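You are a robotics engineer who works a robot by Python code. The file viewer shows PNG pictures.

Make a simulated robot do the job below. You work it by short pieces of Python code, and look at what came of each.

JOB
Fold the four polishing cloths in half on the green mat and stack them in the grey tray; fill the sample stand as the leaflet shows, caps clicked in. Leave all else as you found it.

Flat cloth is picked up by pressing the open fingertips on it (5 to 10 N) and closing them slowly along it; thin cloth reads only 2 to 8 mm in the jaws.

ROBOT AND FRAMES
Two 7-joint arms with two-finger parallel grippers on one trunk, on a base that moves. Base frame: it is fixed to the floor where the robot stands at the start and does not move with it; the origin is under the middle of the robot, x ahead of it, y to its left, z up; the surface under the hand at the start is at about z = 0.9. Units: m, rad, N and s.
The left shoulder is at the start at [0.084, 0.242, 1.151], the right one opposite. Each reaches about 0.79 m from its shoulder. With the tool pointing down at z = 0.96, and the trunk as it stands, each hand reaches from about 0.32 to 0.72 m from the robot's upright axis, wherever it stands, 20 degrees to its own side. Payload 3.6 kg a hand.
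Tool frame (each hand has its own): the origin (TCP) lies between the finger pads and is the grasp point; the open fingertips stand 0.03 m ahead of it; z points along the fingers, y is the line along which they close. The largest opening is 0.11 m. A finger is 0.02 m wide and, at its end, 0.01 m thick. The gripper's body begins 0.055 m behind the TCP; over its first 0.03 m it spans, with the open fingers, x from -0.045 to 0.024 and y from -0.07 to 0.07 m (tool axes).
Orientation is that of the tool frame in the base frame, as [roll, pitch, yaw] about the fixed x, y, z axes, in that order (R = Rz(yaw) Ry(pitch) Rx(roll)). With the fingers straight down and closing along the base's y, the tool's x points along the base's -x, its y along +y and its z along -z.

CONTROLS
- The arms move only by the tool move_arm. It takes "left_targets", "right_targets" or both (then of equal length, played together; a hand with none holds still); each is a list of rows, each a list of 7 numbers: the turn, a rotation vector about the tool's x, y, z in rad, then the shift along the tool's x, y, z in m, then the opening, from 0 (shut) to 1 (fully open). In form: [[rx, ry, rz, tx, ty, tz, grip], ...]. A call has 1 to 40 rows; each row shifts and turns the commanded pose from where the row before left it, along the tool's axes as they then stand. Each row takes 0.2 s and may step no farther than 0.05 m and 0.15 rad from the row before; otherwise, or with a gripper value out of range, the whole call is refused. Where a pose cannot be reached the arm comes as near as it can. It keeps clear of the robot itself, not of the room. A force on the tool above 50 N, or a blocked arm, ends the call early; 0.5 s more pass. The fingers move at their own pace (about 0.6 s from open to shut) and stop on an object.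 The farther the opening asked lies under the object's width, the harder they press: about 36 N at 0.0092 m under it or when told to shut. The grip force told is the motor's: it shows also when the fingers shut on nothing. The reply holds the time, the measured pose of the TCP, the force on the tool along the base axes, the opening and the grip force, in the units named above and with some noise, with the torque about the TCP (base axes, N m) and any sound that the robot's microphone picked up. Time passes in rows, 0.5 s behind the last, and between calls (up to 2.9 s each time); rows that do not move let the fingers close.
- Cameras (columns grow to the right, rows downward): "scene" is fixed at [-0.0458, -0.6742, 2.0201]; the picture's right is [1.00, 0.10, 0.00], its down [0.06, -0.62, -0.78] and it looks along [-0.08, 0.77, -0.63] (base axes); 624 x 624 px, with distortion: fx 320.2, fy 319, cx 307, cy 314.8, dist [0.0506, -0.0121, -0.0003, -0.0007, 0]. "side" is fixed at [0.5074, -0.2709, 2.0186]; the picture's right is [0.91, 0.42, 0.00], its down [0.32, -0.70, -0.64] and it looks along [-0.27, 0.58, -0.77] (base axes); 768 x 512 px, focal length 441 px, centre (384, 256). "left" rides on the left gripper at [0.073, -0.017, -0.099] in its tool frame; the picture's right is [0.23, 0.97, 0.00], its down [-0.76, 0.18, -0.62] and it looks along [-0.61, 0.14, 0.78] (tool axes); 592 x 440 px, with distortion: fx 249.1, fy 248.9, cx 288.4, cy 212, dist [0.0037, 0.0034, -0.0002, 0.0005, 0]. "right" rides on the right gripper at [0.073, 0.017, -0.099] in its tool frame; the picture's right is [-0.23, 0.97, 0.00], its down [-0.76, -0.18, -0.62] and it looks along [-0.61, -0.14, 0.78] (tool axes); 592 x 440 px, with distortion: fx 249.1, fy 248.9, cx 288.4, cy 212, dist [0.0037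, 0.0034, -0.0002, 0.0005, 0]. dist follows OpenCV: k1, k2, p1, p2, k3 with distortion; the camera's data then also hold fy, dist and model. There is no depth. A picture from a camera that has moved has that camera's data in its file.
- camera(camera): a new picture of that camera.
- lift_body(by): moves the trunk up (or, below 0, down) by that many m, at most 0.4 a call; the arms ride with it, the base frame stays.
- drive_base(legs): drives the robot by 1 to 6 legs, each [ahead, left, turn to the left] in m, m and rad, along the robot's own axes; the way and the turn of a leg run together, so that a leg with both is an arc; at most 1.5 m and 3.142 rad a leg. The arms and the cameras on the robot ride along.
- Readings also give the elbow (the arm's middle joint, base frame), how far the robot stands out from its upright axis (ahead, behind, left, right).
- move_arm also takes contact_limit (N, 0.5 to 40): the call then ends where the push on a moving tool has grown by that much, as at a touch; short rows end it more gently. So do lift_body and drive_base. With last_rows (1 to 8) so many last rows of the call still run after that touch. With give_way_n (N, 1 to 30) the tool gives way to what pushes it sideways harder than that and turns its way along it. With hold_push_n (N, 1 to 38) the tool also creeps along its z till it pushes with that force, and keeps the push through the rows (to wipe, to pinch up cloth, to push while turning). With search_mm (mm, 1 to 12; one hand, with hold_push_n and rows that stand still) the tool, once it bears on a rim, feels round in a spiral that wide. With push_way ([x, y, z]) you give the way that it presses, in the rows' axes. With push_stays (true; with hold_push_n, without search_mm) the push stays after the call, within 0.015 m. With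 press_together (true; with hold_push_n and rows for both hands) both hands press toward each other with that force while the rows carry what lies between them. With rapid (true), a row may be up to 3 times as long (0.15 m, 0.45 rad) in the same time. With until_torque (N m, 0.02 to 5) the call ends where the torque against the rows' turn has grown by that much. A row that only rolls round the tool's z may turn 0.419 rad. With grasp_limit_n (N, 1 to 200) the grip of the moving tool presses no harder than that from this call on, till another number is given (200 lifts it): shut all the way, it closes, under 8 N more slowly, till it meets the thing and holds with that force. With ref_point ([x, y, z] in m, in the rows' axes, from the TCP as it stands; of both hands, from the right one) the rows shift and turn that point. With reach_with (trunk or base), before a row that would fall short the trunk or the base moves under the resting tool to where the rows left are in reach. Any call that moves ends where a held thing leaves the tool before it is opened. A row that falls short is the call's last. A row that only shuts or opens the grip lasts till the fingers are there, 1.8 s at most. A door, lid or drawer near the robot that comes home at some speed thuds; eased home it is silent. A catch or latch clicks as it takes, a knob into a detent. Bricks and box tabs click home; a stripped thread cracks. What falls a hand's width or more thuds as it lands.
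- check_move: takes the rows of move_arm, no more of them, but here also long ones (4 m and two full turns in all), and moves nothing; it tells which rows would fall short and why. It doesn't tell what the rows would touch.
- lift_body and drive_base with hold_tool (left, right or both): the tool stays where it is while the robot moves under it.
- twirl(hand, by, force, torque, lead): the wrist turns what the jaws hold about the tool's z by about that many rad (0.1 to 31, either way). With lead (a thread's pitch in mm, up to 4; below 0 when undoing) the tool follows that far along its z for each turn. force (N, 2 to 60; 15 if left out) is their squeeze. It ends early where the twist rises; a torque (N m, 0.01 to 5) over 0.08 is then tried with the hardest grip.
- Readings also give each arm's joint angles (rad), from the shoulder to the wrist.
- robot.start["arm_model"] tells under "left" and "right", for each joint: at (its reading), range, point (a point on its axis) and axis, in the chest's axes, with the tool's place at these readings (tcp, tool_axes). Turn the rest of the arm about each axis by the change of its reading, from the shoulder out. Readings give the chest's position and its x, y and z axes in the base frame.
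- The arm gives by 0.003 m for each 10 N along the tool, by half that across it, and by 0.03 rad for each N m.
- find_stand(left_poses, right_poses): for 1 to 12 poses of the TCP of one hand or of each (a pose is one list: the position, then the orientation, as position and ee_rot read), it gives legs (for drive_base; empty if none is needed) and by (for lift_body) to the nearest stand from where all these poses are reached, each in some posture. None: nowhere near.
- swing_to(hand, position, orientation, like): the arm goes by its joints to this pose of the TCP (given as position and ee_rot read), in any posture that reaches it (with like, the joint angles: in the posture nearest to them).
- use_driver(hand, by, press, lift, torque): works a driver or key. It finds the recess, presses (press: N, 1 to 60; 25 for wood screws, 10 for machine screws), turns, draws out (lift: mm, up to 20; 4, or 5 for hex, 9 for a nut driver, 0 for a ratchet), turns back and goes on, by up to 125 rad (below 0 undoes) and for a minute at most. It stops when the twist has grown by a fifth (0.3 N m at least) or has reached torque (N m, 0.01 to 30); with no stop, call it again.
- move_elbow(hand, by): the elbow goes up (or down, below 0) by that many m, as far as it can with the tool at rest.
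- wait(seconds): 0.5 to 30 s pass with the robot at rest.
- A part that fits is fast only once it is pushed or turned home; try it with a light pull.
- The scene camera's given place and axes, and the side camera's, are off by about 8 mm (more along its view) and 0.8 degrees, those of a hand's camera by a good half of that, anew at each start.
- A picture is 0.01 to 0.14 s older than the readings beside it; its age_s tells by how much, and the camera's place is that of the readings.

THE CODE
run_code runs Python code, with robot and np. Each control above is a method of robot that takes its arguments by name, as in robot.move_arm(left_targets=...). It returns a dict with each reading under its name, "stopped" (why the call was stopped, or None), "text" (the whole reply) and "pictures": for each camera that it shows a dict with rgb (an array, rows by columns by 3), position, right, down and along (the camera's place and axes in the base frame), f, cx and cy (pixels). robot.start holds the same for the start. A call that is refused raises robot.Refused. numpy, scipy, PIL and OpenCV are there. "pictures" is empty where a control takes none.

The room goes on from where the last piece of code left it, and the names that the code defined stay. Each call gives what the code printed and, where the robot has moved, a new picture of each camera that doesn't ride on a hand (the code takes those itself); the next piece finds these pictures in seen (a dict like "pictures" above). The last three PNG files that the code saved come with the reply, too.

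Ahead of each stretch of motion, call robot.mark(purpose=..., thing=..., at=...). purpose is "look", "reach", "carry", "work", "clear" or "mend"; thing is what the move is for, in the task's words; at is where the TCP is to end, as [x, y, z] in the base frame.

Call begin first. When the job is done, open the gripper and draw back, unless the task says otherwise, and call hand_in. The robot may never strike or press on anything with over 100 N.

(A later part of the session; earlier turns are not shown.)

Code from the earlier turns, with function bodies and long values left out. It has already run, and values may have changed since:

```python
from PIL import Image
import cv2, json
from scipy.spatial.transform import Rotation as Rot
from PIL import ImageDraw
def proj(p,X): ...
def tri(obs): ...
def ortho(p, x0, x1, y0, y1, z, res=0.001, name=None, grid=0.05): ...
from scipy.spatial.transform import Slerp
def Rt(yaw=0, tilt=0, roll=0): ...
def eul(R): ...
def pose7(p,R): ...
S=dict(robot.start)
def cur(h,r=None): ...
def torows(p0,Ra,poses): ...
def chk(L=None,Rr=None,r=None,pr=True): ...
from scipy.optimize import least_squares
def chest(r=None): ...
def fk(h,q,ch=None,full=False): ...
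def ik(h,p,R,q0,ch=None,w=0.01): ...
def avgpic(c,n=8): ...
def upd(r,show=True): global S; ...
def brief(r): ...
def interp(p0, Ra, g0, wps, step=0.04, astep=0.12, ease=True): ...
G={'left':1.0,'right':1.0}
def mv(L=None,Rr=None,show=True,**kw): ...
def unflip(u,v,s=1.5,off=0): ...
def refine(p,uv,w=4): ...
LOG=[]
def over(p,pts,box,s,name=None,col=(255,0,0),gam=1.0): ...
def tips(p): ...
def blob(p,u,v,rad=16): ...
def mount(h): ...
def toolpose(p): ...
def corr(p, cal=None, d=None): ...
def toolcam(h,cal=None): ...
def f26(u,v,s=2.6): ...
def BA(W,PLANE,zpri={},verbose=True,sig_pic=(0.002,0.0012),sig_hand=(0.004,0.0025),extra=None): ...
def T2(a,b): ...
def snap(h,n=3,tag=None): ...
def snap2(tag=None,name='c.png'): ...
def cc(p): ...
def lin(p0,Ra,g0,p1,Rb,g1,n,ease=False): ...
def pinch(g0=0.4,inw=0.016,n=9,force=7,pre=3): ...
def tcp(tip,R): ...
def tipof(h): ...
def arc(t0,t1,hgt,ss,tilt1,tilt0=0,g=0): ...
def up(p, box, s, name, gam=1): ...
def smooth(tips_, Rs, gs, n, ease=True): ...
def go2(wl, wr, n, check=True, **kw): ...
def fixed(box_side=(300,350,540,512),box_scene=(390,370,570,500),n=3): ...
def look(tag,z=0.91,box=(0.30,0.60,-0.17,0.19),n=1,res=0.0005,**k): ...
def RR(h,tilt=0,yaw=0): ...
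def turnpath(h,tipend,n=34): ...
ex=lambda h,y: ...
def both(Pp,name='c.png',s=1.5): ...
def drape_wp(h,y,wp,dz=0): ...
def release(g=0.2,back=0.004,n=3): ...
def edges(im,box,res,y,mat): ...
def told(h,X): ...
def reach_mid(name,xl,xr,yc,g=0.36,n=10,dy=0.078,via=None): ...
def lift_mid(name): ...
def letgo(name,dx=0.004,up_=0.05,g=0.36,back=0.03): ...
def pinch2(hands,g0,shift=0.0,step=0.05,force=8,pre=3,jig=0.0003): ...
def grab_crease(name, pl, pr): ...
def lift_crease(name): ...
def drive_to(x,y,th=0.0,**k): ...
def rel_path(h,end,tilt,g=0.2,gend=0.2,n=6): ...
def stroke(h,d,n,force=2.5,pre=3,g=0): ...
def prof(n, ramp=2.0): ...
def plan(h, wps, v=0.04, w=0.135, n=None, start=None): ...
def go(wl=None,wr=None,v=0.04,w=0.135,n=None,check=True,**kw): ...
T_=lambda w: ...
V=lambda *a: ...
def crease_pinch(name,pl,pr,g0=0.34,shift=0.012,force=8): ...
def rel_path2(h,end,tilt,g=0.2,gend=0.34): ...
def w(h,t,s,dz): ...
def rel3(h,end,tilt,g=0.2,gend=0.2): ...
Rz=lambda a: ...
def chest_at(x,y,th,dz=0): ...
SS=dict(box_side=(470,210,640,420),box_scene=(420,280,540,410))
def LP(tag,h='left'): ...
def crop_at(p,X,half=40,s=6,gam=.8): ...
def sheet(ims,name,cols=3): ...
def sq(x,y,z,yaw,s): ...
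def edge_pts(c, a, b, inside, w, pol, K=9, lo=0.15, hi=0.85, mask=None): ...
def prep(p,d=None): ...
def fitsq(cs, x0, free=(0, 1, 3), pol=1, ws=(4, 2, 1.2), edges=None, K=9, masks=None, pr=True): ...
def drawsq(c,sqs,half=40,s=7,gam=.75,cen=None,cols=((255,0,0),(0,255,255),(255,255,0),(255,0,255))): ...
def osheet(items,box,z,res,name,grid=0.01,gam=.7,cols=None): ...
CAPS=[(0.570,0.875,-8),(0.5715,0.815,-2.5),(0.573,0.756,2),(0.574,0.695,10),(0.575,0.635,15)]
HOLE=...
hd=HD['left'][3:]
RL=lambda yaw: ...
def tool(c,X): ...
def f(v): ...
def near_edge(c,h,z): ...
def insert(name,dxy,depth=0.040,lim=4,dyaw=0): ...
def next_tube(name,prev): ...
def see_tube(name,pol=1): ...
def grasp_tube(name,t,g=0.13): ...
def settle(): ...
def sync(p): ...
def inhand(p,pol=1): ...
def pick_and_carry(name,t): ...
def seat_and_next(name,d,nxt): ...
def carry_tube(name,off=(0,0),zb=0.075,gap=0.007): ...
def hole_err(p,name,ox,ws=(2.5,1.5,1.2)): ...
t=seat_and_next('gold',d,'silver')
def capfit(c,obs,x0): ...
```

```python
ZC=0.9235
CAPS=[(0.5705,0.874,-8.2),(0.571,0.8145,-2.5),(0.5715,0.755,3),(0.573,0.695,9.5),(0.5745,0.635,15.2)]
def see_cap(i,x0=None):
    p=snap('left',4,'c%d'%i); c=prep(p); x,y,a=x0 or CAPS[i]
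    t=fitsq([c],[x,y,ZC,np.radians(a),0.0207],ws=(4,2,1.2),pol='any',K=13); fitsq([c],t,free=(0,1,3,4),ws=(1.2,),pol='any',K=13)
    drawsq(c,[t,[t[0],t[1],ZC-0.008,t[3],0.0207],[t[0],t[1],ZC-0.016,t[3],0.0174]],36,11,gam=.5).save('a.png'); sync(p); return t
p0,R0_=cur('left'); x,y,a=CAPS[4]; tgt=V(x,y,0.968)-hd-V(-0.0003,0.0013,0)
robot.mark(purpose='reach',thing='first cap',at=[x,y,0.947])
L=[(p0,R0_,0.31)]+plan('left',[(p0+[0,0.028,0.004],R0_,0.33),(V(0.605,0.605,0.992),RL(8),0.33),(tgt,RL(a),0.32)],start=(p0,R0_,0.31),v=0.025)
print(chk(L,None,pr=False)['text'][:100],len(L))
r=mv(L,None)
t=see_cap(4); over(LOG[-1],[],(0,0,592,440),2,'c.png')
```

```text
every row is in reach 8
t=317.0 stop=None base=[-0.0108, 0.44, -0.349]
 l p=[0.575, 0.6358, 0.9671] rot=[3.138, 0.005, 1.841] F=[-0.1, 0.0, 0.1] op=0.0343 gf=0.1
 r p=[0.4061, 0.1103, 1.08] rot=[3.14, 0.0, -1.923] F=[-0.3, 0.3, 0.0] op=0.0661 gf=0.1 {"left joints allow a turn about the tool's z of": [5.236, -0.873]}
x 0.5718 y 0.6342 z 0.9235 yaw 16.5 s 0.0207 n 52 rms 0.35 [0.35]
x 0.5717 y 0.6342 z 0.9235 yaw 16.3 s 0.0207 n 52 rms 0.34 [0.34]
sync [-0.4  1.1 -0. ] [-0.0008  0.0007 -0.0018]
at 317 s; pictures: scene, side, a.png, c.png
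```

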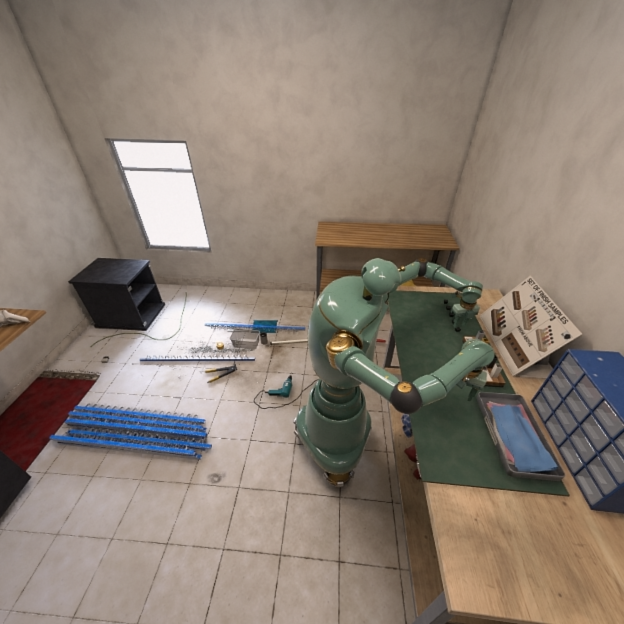

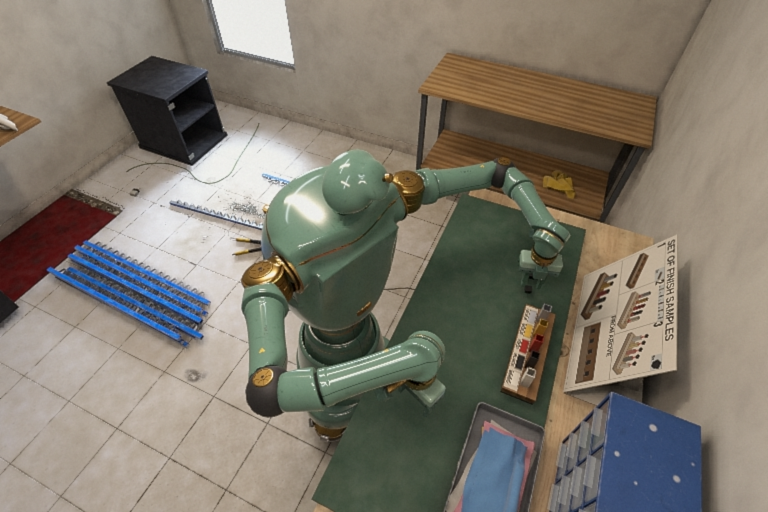

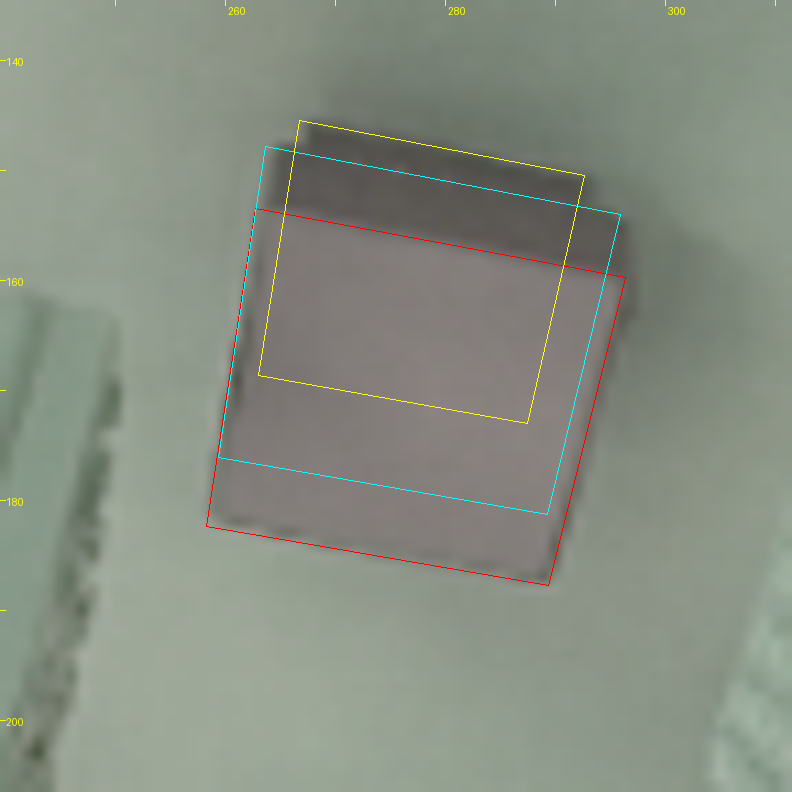

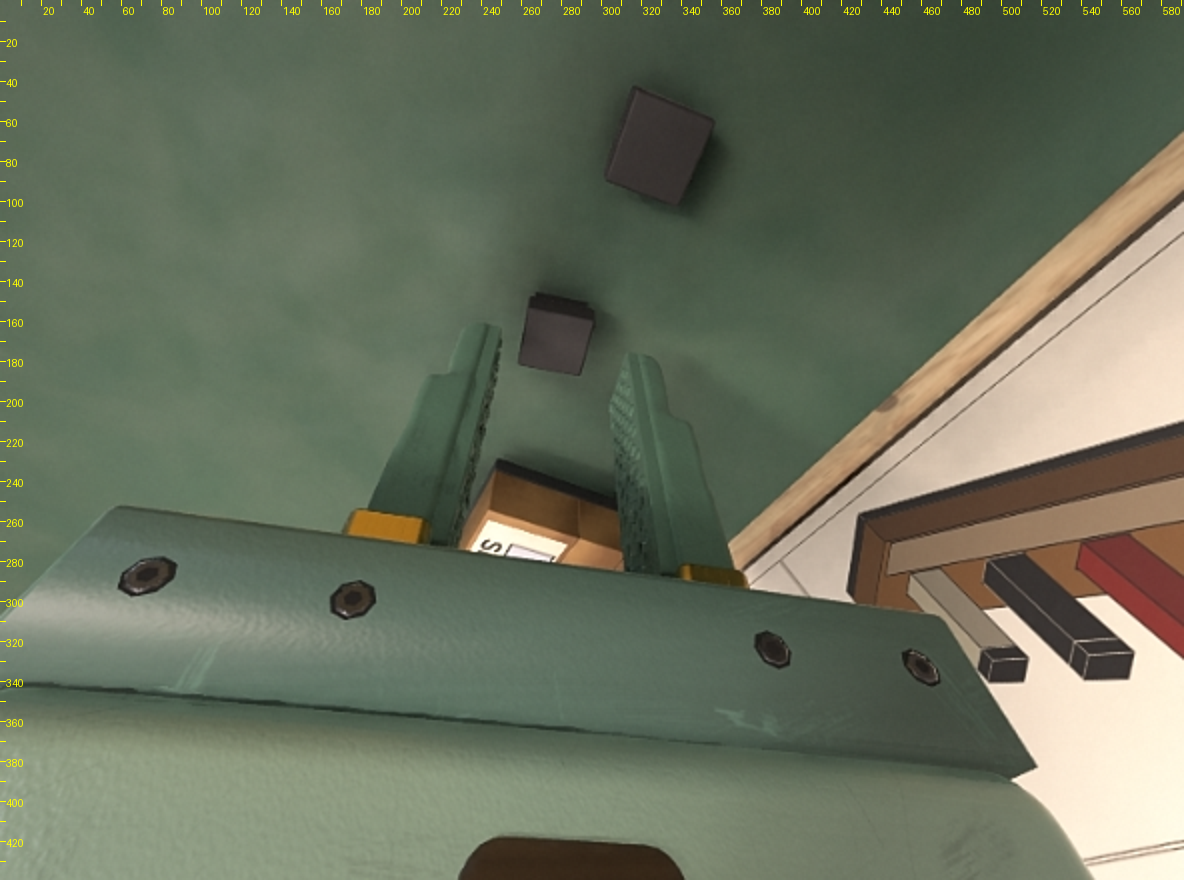

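```python
p=snap('left',4,'c4b'); c=prep(p)
Image.fromarray(p['rgb'].astype(np.uint8)).resize((1184,880),Image.LANCZOS).save('b.png')
t=fitsq([c],t,ws=(2,1.2),pol='any',K=13)
drawsq(c,[t,[t[0],t[1],ZC-0.008,t[3],0.0207],[t[0],t[1],ZC-0.016,t[3],0.0174]],36,11,gam=.5).save('c.png')
print(cur('left')[0],np.degrees(eul(cur('left')[1])),c['tp'],tool(c,[t[0],t[1],ZC]))
Q=fixed(n=1,**SS)
print(S['text'])
```

```text
x 0.5717 y 0.6342 z 0.9235 yaw 16.2 s 0.0207 n 52 rms 0.34 [0.34]
[0.57464875 0.6369292  0.96709404] [179.74851089   0.24923047 105.58212083] [0.57338528 0.63514019 0.96752308] [[-0.0002124  -0.00204962  0.04401602]]
t: 317.0
left_position: [0.575, 0.6358, 0.9671]
left_ee_rot: [3.138, 0.005, 1.841]
left_wrist_force: [-0.1, 0.0, 0.1]
left_torque: [0.0, -0.01, 0.01]
left_opening: 0.0343
left_grip_force: 0.1
left_joint angles: [1.669, 1.213, -1.454, 1.794, -2.236, 1.969, 2.129]
left_elbow: [0.3788, 0.851, 1.145]
right_position: [0.4061, 0.1103, 1.08]
right_ee_rot: [3.14, 0.0, -1.923]
right_wrist_force: [-0.3, 0.3, 0.0]
right_torque: [-0.03, -0.04, 0.0]
right_opening: 0.0661
right_grip_force: 0.1
right_joint angles: [2.019, 0.62, -1.566, 1.686, -2.053, 2.11, 1.927]
right_elbow: [0.174, -0.058, 1.225]
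left joints allow a turn about the tool's z of: [5.236, -0.873]
trunk travel left (down, up): [-0.269, 0.494]
robot x, y, heading: [-0.0108, 0.44, -0.349]
stands out: [0.56, 0.3, 0.59, 0.46]
chest position: [0.0509, 0.414, 1.1552]
chest axes: [[0.9223, -0.3433, -0.1777], [0.3488, 0.9372, -0.0001], [0.1666, -0.0619, 0.9841]]
at 317 s; pictures: b.png, c.png, a.png
```

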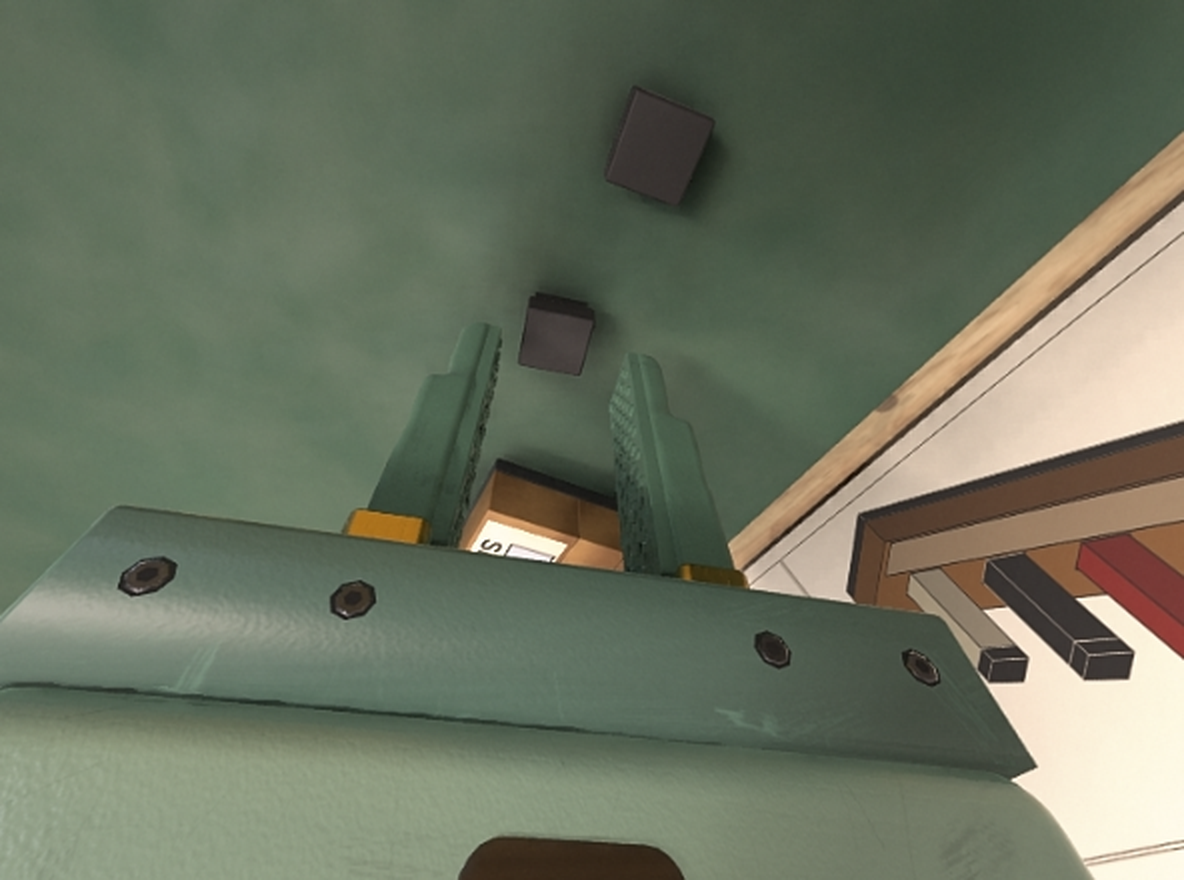

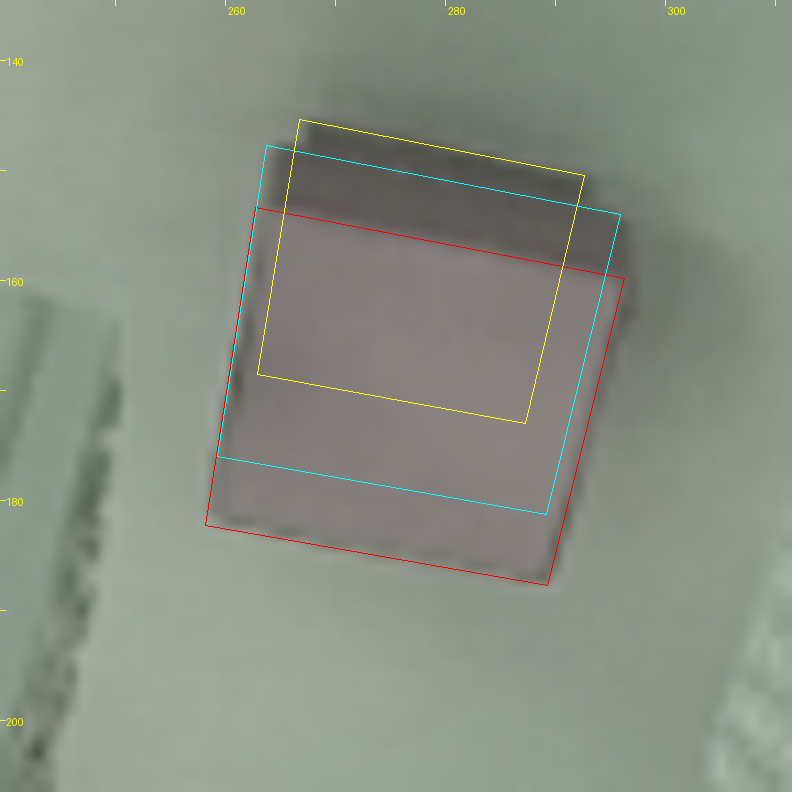

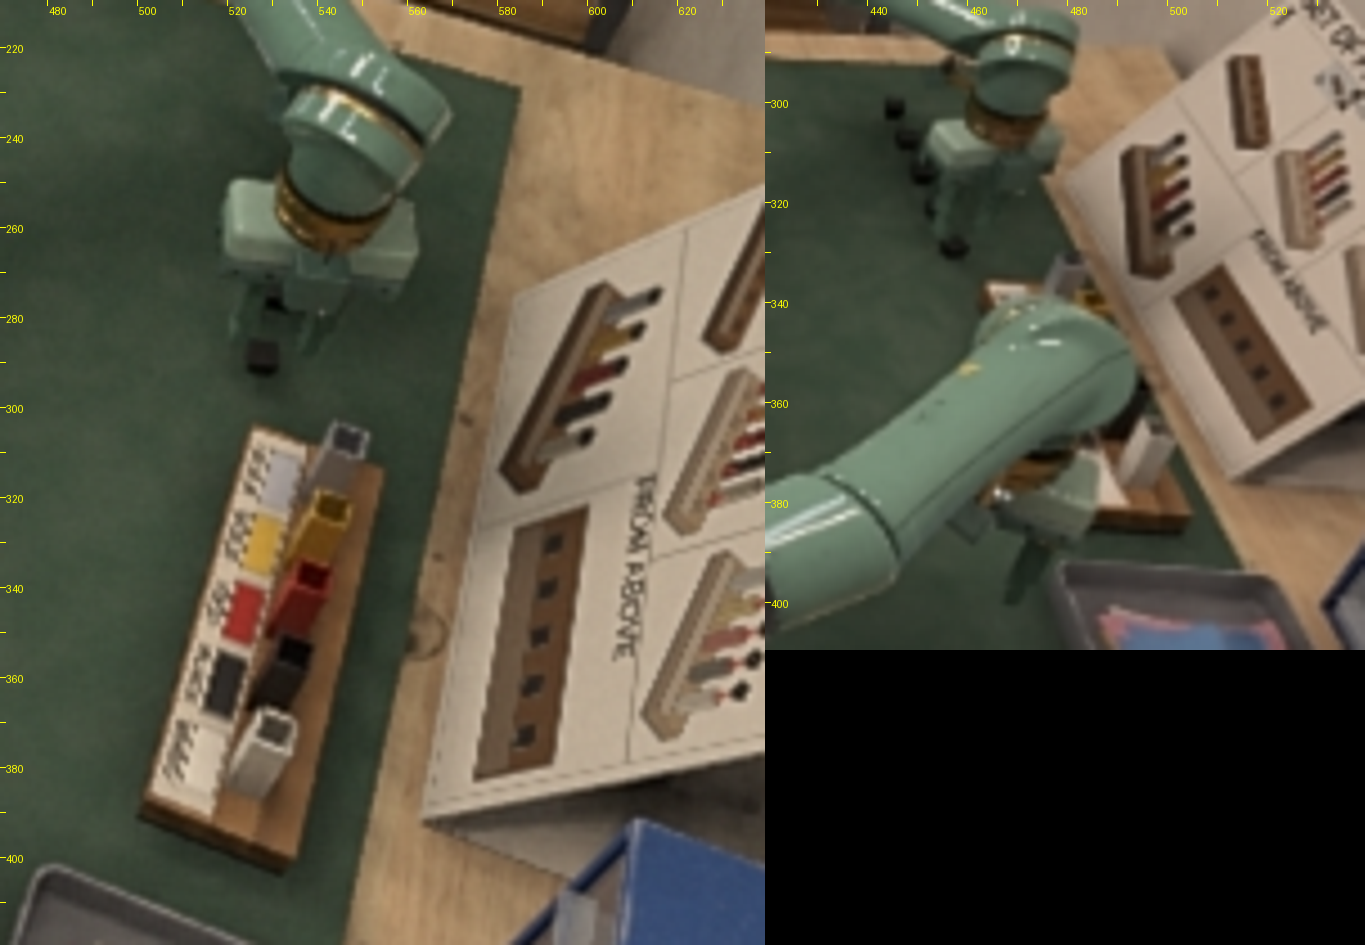

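```python
sync(p)
ZG=0.9468
def take_cap(x,y,yaw,g1=0.30):
    tg=V(x,y,0)-hd; tg[2]=ZG; R=RL(yaw); p0=cur('left')[0]
    robot.mark(purpose='reach',thing='cap',at=tg.tolist())
    L=plan('left',[(tg+[0,0,0.009],R,g1),(tg,R,g1-0.03)],v=0.012)
    L+=[(tg,R,0.2),(tg,R,0.1),(tg,R,0.1)]
    return mv(L,None)
r=take_cap(0.5720,0.6342,16)
p=snap('left',4,'g4'); c=prep(p)
print(cur('left')[0],np.degrees(eul(cur('left')[1])),c['tp'])
tt=fitsq([c],[0.5720,0.6342,ZC,np.radians(16),0.0207],ws=(2,1.2),pol='any',K=13,edges=[(0,2)],free=(1,3))
drawsq(c,[tt,[tt[0],tt[1],ZC-0.008,tt[3],0.0207],[tt[0],tt[1],ZC-0.016,tt[3],0.0174]],40,11,gam=.5).save('a.png')
```

```text
sync [0. 0. 0.] [-0. -0.  0.]
t=318.8 stop=None base=[-0.0108, 0.44, -0.349]
 l p=[0.5737, 0.6343, 0.9466] rot=[-3.136, 0.002, 1.85] F=[0.8, 0.2, 1.7] op=0.0199 gf=30.8
 r p=[0.406, 0.1103, 1.08] rot=[3.14, 0.0, -1.923] F=[-0.2, 0.2, -0.1] op=0.0661 gf=0.0 {'left_mean force': [0.32, 0.12, 0.91], 'right_mean force': [-0.23, 0.38, -0.04], "left joints allow a turn about the tool's z of": [5.236, -0.873]}
[0.5737 0.6343 0.9466] [-1.79679565e+02  1.14591559e-01  1.05997192e+02] [0.57201053 0.63373767 0.94688378]
x 0.5720 y 0.6344 z 0.9235 yaw 16.3 s 0.0207 n 26 rms 0.18 [0.18]
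at 319 s; pictures: scene, side, a.png
```

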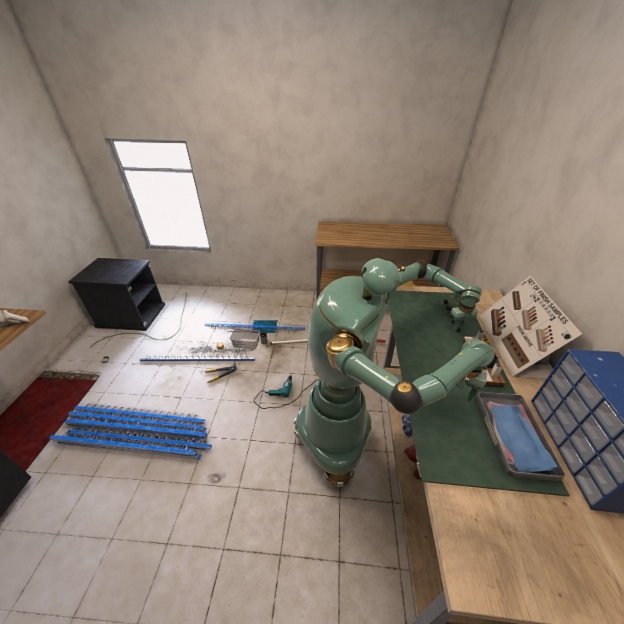

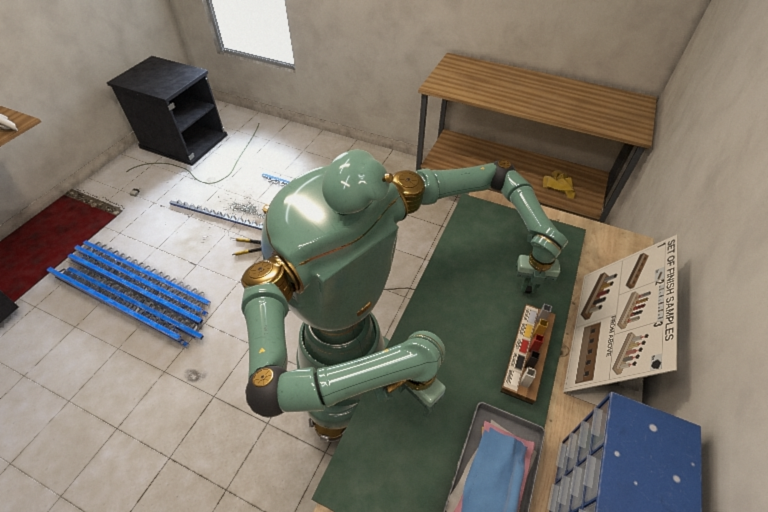

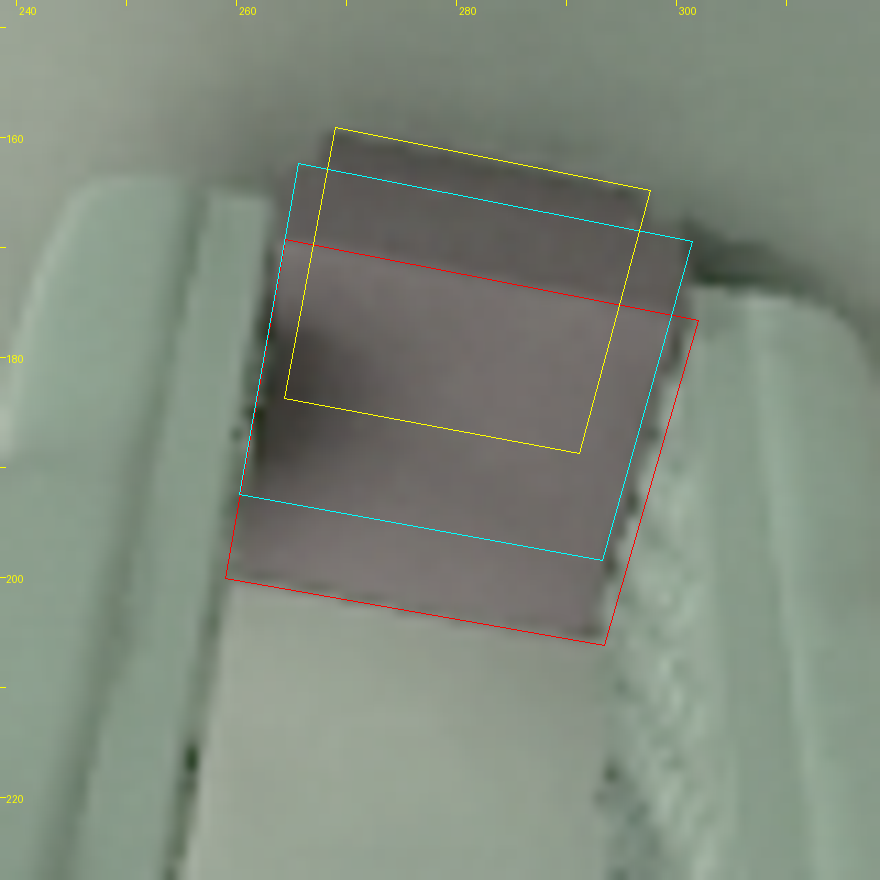

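```python
capT=tool(c,[0.5720,0.6344,ZC])[0]; print('cap top in tool',capT*1000)
sync(p)
def carry_cap(name,xy=None,gap=0.028,yaw=1.45):
    x,y=xy if xy is not None else HOLE[name][:2]
    p0,R0_=cur('left'); g=G['left']; R=RL(yaw)
    tg=V(x,y,0)-hd; tg[2]=0.9985+0.0393+gap
    robot.mark(purpose='carry',thing='cap',at=tg.tolist())
    Rm=Slerp([0,1],Rot.from_matrix([R0_,R]))
    w=[(p0+[0,0,0.03],R0_,g),(V(p0[0]+0.008,min(p0[1]-0.02,max(0.61,p0[1]-0.1)),1.04),Rm(0.35).as_matrix(),g),(V((p0[0]+tg[0])/2+0.01,(min(p0[1],0.66)+tg[1])/2,1.078),Rm(0.8).as_matrix(),g),(tg+[0,0.012,0.009],R,g),(tg,R,g)]
    return go(w,None,v=0.035)
r=carry_cap('white')
p=snap('left',4,'hw1'); c=prep(p)
Image.fromarray(p['rgb'].astype(np.uint8)).resize((1184,880),Image.LANCZOS).save('b.png')
print(cur('left')[0],np.degrees(eul(cur('left')[1])),c['tp'])
def capsq(c,T,dyaw=0):
    out=[]
    for dz,s in((0,0.0207),(0.0082,0.0207),(0.0162,0.0174)):
        k=sq(T[0],T[1],T[2]+dz,dyaw,s); out.append(c['tp']+k@c['tR'].T)
    return out
x,y=HOLE['white'][:2]
drawsq(c,[[x,y,0.9985,np.radians(1.45),0.0207],[x,y,0.9985,np.radians(1.45),0.018]]+capsq(c,capT),44,10,gam=.7,cen=V(x,y,1.01)).save('a.png')
```

```text
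cap top in tool [ 0.66908113  0.30131227 23.3816505 ]
sync [-0.4  1.2 -0.1] [-0.      0.0013 -0.0014]
t=321.9 stop=None base=[-0.0108, 0.44, -0.349]
 l p=[0.6357, 0.3234, 1.0654] rot=[3.14, -0.005, 1.59] F=[0.1, 0.0, 0.2] op=0.0199 gf=30.5
 r p=[0.406, 0.1105, 1.0801] rot=[3.14, 0.0, -1.921] F=[-0.5, 0.5, -0.1] op=0.0661 gf=0.0 {"left joints allow a turn about the tool's z of": [4.887, -1.396]}
[0.6357 0.3234 1.0654] [179.90874767  -0.2864789   91.10028943] [0.63374268 0.32274618 1.06563093]
at 322 s; pictures: scene, side, b.png, a.png
```

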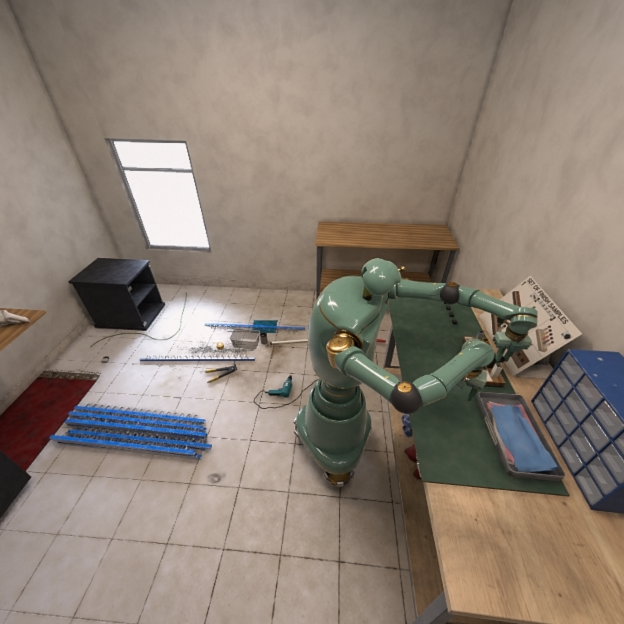

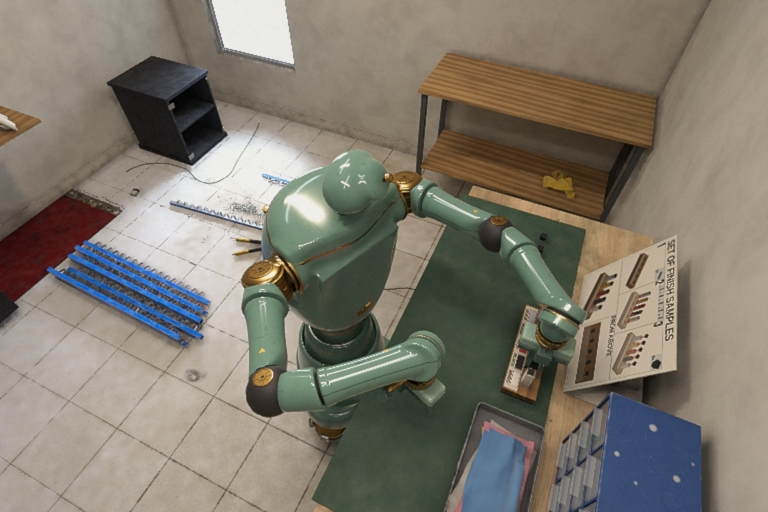

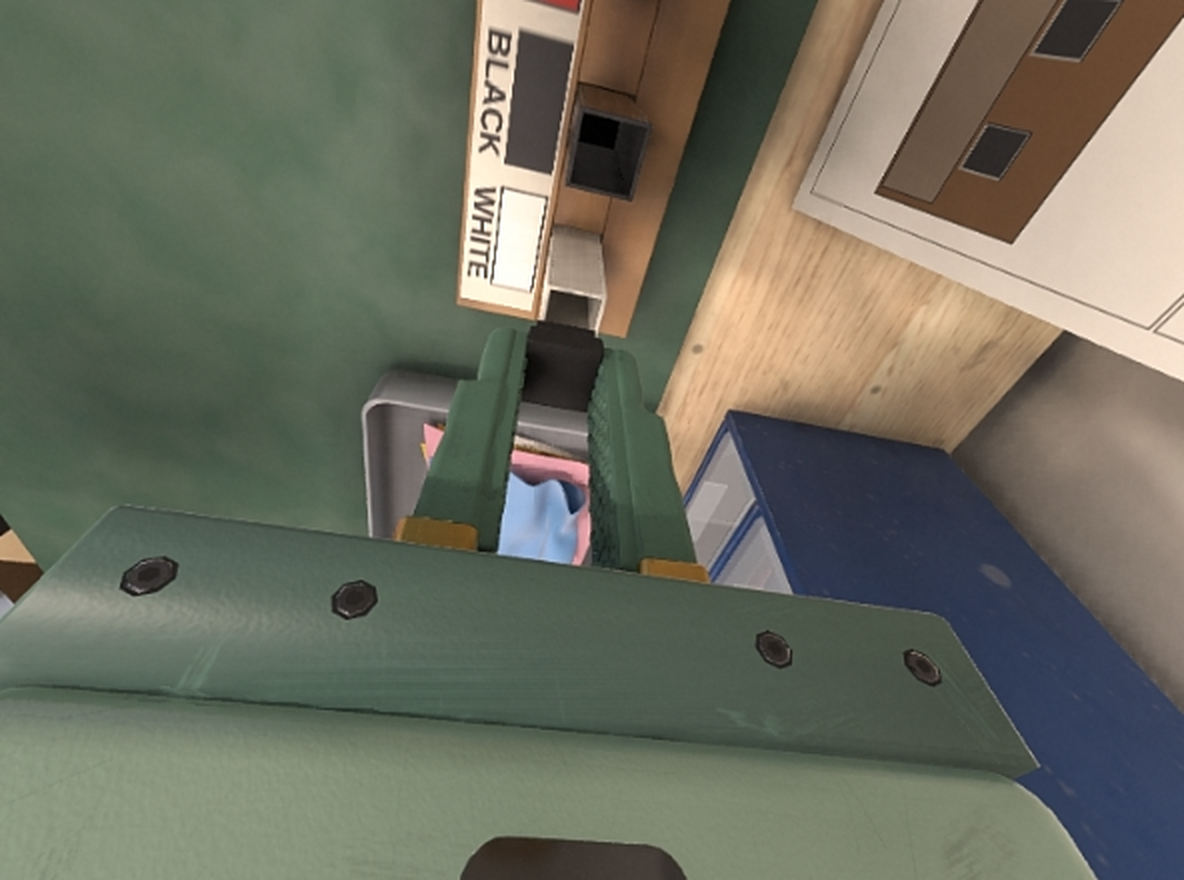

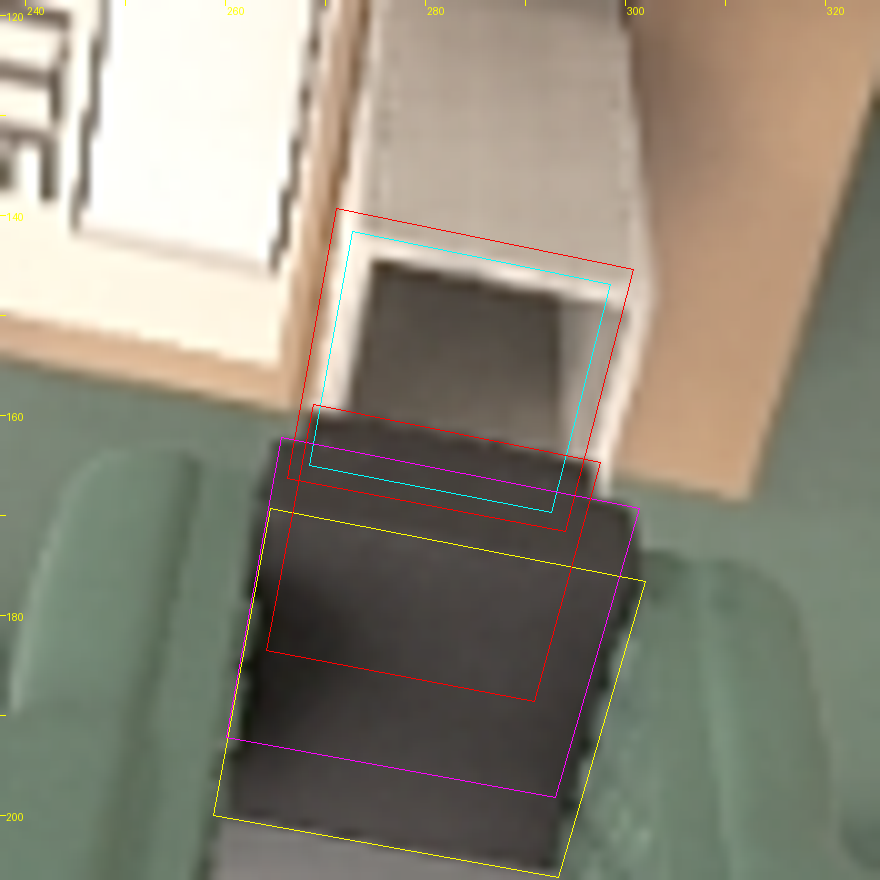

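```python
from scipy.ndimage import map_coordinates
def lum(c): return c['_f'].mean(2)
def prof_edge(c,A,B,n_dir,rng=0.004,ts=(0.2,0.8),K=9,step=0.0001):
    # profile of luminance across the edge A-B along world dir n_dir
    d=np.arange(-rng,rng+1e-9,step); L=lum(c); out=[]
    for t_ in np.linspace(*ts,K):
        P=A+t_*(B-A)+d[:,None]*n_dir; uv=proj(c,P); out.append(map_coordinates(L,[uv[:,1],uv[:,0]],order=3,mode='nearest'))
    return d,np.array(out)
def orthoim(c,cen,z,half=0.02,s=20000,gam=.7,sqs=(),cols=((255,0,0),(0,255,255),(255,255,0),(255,0,255))):
    n=int(2*half*s); xs=cen[0]-half+(np.arange(n)+.5)/s; ys=cen[1]+half-(np.arange(n)+.5)/s
    X,Y=np.meshgrid(xs,ys); uv=proj(c,np.c_[X.ravel(),Y.ravel(),np.full(X.size,z)]).astype(np.float32).reshape(n,n,2)
    im=cv2.remap(c['_f'],uv[...,0],uv[...,1],cv2.INTER_CUBIC); im=np.clip(im/255,0,1)**gam*255
    im=Image.fromarray(im.astype(np.uint8)); D=ImageDraw.Draw(im)
    for k,q in enumerate(sqs):
        q=q if np.ndim(q)==2 else sq(*q)
        P=np.c_[(q[:,0]-cen[0]+half)*s,(cen[1]+half-q[:,1])*s]; D.line([tuple(a) for a in np.r_[P,P[:1]]],fill=cols[k%4],width=1)
    return im
x,y=HOLE['white'][:2]; a=np.radians(1.45)
tw=fitsq([c],[x+0.0012,y-0.0017,0.9985,a,0.018],ws=(1.5,1),pol=1,K=13,edges=[(0,1,3)])
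xb,yb=HOLE['black'][:2]
im1=orthoim(c,tw,0.9985,sqs=[tw,[*tw[:4],0.0207]]); im2=orthoim(c,(xb,yb),0.9985,gam=.5,sqs=[[xb,yb,0.9985,a,0.018],[xb,yb,0.9985,a,0.0207]])
sheet([im1,im2],'a.png',2)
```

```text
x 0.6373 y 0.3216 z 0.9985 yaw 1.3 s 0.0180 n 37 rms 0.24 [0.24]
at 322 s; pictures: a.png
```

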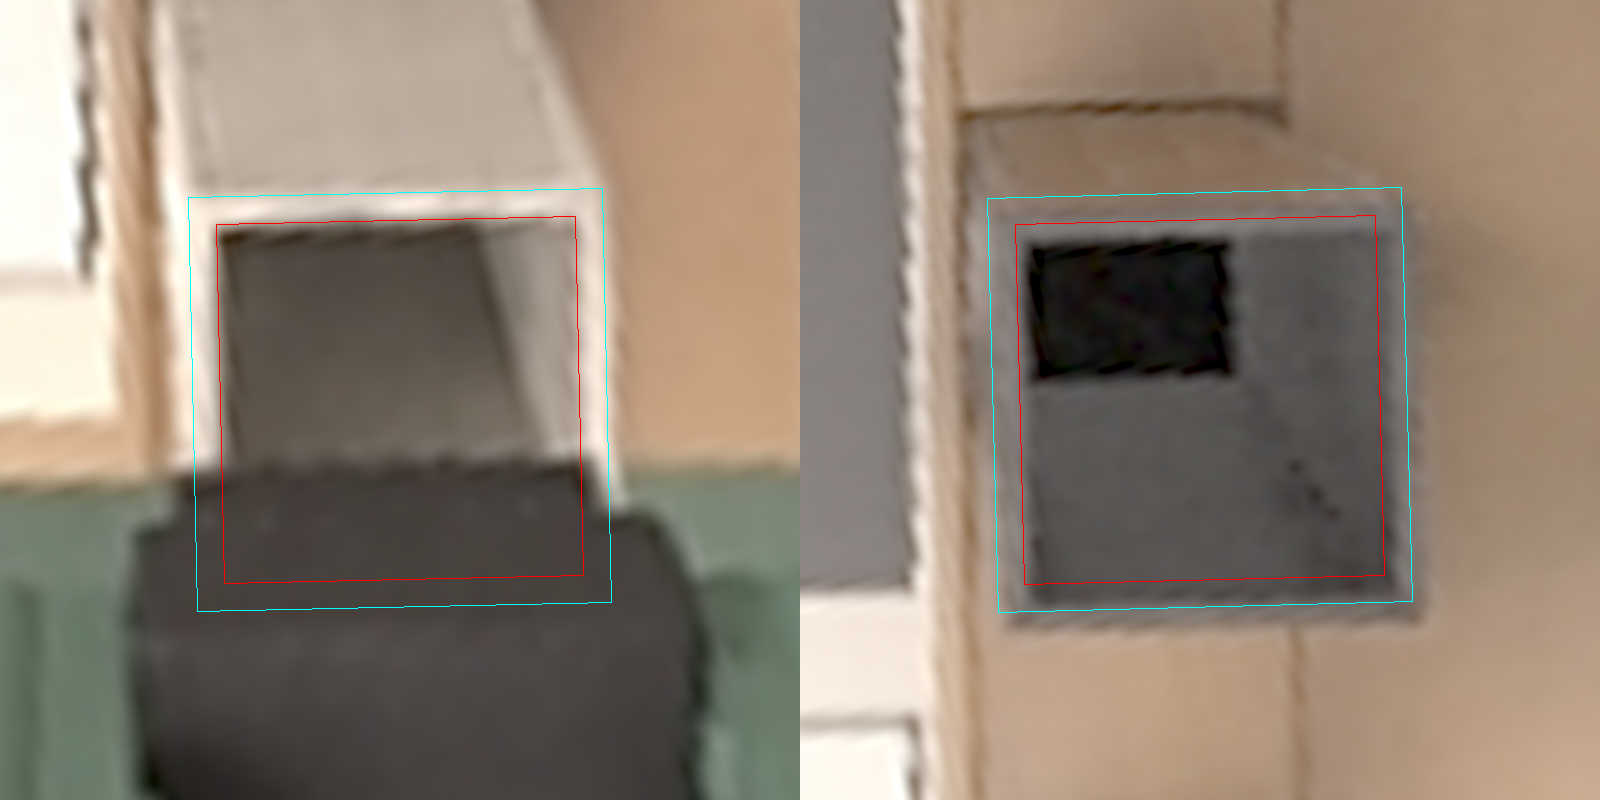

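```python
print(HOLE)
import matplotlib
```

```text
{'silver': (np.float64(0.6306542065870467), np.float64(0.5304901328401396), 1.45), 'gold': (np.float64(0.6319749634391634), np.float64(0.47869013284013956), 1.45), 'red': (np.float64(0.6336408972899206), np.float64(0.4269592427501734), 1.45), 'black': (np.float64(0.6353722587375813), np.float64(0.37487804691936094), 1.45), 'white': (np.float64(0.6355818930557519), 0.32300000000000006, 1.4)}
Traceback (most recent call last):
  File "code133", line 3, in <module>
    import matplotlib
ModuleNotFoundError: No module named 'matplotlib'
at 322 s; pictures: none, as the robot has not moved
```

```python
def plotp(series,name=None,W=780,H=260):
    ims=[]
    for title,d,y,marks in series:
        im=Image.new('RGB',(W,H),'white'); D=ImageDraw.Draw(im); lo,hi=y.min(),y.max()
        X=lambda v:(v-d[0])/(d[-1]-d[0])*(W-1)
        for m in np.arange(np.ceil(d[0]*1000),d[-1]*1000): D.line([(X(m/1000),0),(X(m/1000),H)],fill=(225,225,225)); D.text((X(m/1000)+1,H-12),'%d'%m,fill='black')
        for m in marks: D.line([(X(m),0),(X(m),H)],fill=(255,0,0))
        D.line([(X(a_),H-16-(b_-lo)/(hi-lo)*(H-32)) for a_,b_ in zip(d,y)],fill='blue',width=2); D.text((4,2),title,fill='black'); ims.append(im)
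    if name: sheet(ims,name,2)
    return ims
def samp(c,P):
    uv=proj(c,P); return map_coordinates(lum(c),[uv[:,1],uv[:,0]],order=3,mode='nearest')
def xprof(c,q,yy,rng=0.014):
    ex=V(np.cos(q[3]),np.sin(q[3]),0); ey=V(-np.sin(q[3]),np.cos(q[3]),0); d=np.arange(-rng,rng,0.00005)
    return d,np.mean([samp(c,V(*q[:3])+y_*ey+d[:,None]*ex) for y_ in yy],0)
def yprof(c,q,xx,lo=-0.014,hi=0.014):
    ex=V(np.cos(q[3]),np.sin(q[3]),0); ey=V(-np.sin(q[3]),np.cos(q[3]),0); d=np.arange(lo,hi,0.00005)
    return d,np.mean([samp(c,V(*q[:3])+x_*ex+d[:,None]*ey) for x_ in xx],0)
M=[-0.01035,-0.009,0.009,0.01035]
qb=[xb+0.0005,yb-0.0007,0.9985,a]
plotp([('white x',*xprof(c,tw,np.linspace(-0.002,0.006,9)),M),('white y',*yprof(c,tw,np.linspace(-0.007,0.003,11)),M),
       ('black x',*xprof(c,qb,np.linspace(-0.007,0.0,9)),M),('black y',*yprof(c,qb,np.linspace(-0.007,0.007,11)),M)],'a.png')
print(qb)
```

```text
[np.float64(0.6358722587375812), np.float64(0.37417804691936096), 0.9985, np.float64(0.02530727415391778)]
at 322 s; pictures: a.png
```

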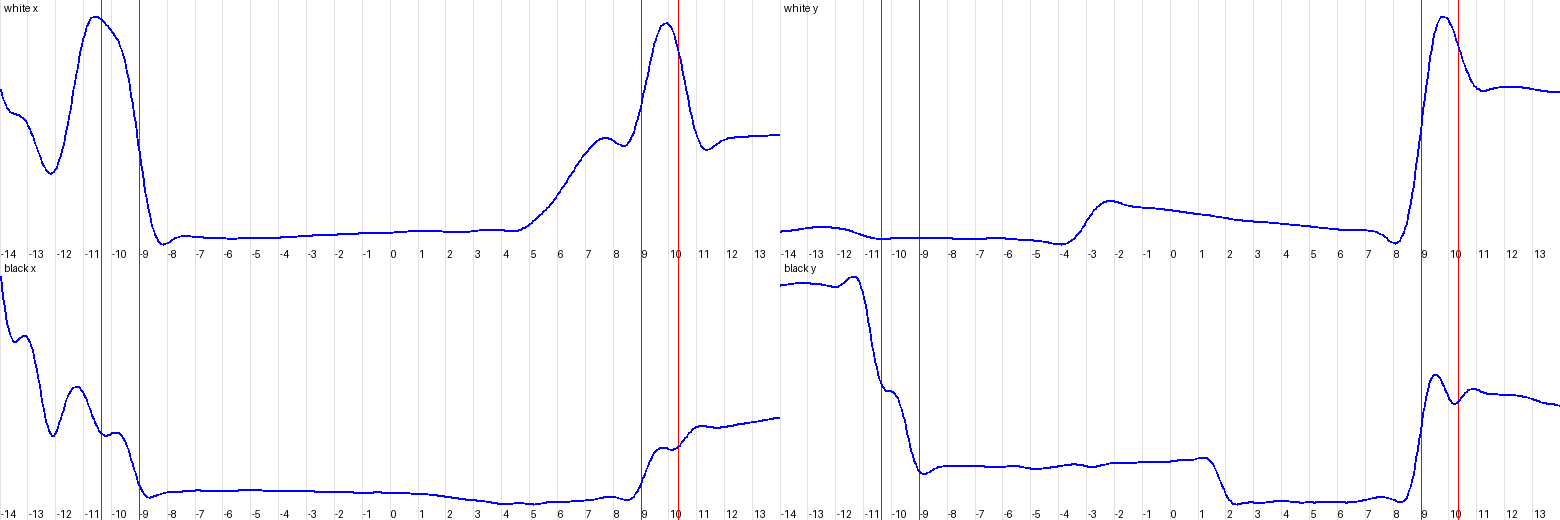

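```python
capT=V(0.00055,0.00003,0.0234); 
def aim(X,yaw=1.4):
    R=RL(yaw); return V(*X)-R@(capT+[0,0,0.0162])-hd,R
sync(p); tg,R=aim((0.6374,0.3216,1.0045))
robot.mark(purpose='carry',thing='cap',at=(tg+[0,0,-0.014]).tolist())
r=go([(tg+[0,0,0.008],R,G['left']),(tg,R,G['left'])],None,v=0.012,contact_limit=4)
c1=c; p=snap('left',5,'hw2'); c=prep(p)
print('plug',capsq(c,capT)[2].mean(0),np.degrees(eul(c['tR'])))
for z in (0.997,0.9985,1.000,1.0015):
    for cc_ in (c1,c):
        print(z,end=' '); fitsq([cc_],[0.6374,0.3216+(z-0.9985)*0.4,z,a,0.018],free=(1,),ws=(1.5,1),pol=1,K=13,edges=[(0,)])
drawsq(c,[[0.6374,0.3216,0.9985,a,0.0207],[0.6374,0.3216,0.9985,a,0.018]]+capsq(c,capT)[1:],30,14,gam=.7,cen=V(0.6374,0.326,1.0)).save('a.png')
```

```text
sync [-0.7  1.1 -0.2] [ 0.0002  0.0008 -0.0011]
t=323.3 stop=None base=[-0.0108, 0.44, -0.349]
 l p=[0.6399, 0.3221, 1.0437] rot=[3.141, 0.003, 1.598] F=[0.0, -0.1, 0.2] op=0.0199 gf=31.4
 r p=[0.4061, 0.1102, 1.08] rot=[3.14, 0.0, -1.923] F=[-0.3, 0.5, -0.2] op=0.0661 gf=0.1 {"left joints allow a turn about the tool's z of": [4.887, -1.222]}
plug [0.63817027 0.32187454 1.00450456] [1.79940058e+02 1.60520787e-01 9.16086857e+01]
0.997 x 0.6374 y 0.3210 z 0.9970 yaw 1.4 s 0.0180 n 13 rms 0.07 [0.07]
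0.997 x 0.6374 y 0.3208 z 0.9970 yaw 1.4 s 0.0180 n 13 rms 0.13 [0.13]
0.9985 x 0.6374 y 0.3216 z 0.9985 yaw 1.4 s 0.0180 n 13 rms 0.07 [0.07]
0.9985 x 0.6374 y 0.3215 z 0.9985 yaw 1.4 s 0.0180 n 13 rms 0.13 [0.13]
1.0 x 0.6374 y 0.3223 z 1.0000 yaw 1.4 s 0.0180 n 13 rms 0.07 [0.07]
1.0 x 0.6374 y 0.3223 z 1.0000 yaw 1.4 s 0.0180 n 13 rms 0.14 [0.14]
1.0015 x 0.6374 y 0.3229 z 1.0015 yaw 1.4 s 0.0180 n 13 rms 0.07 [0.07]
1.0015 x 0.6374 y 0.3230 z 1.0015 yaw 1.4 s 0.0180 n 13 rms 0.13 [0.13]
at 323 s; pictures: scene, side, a.png
```

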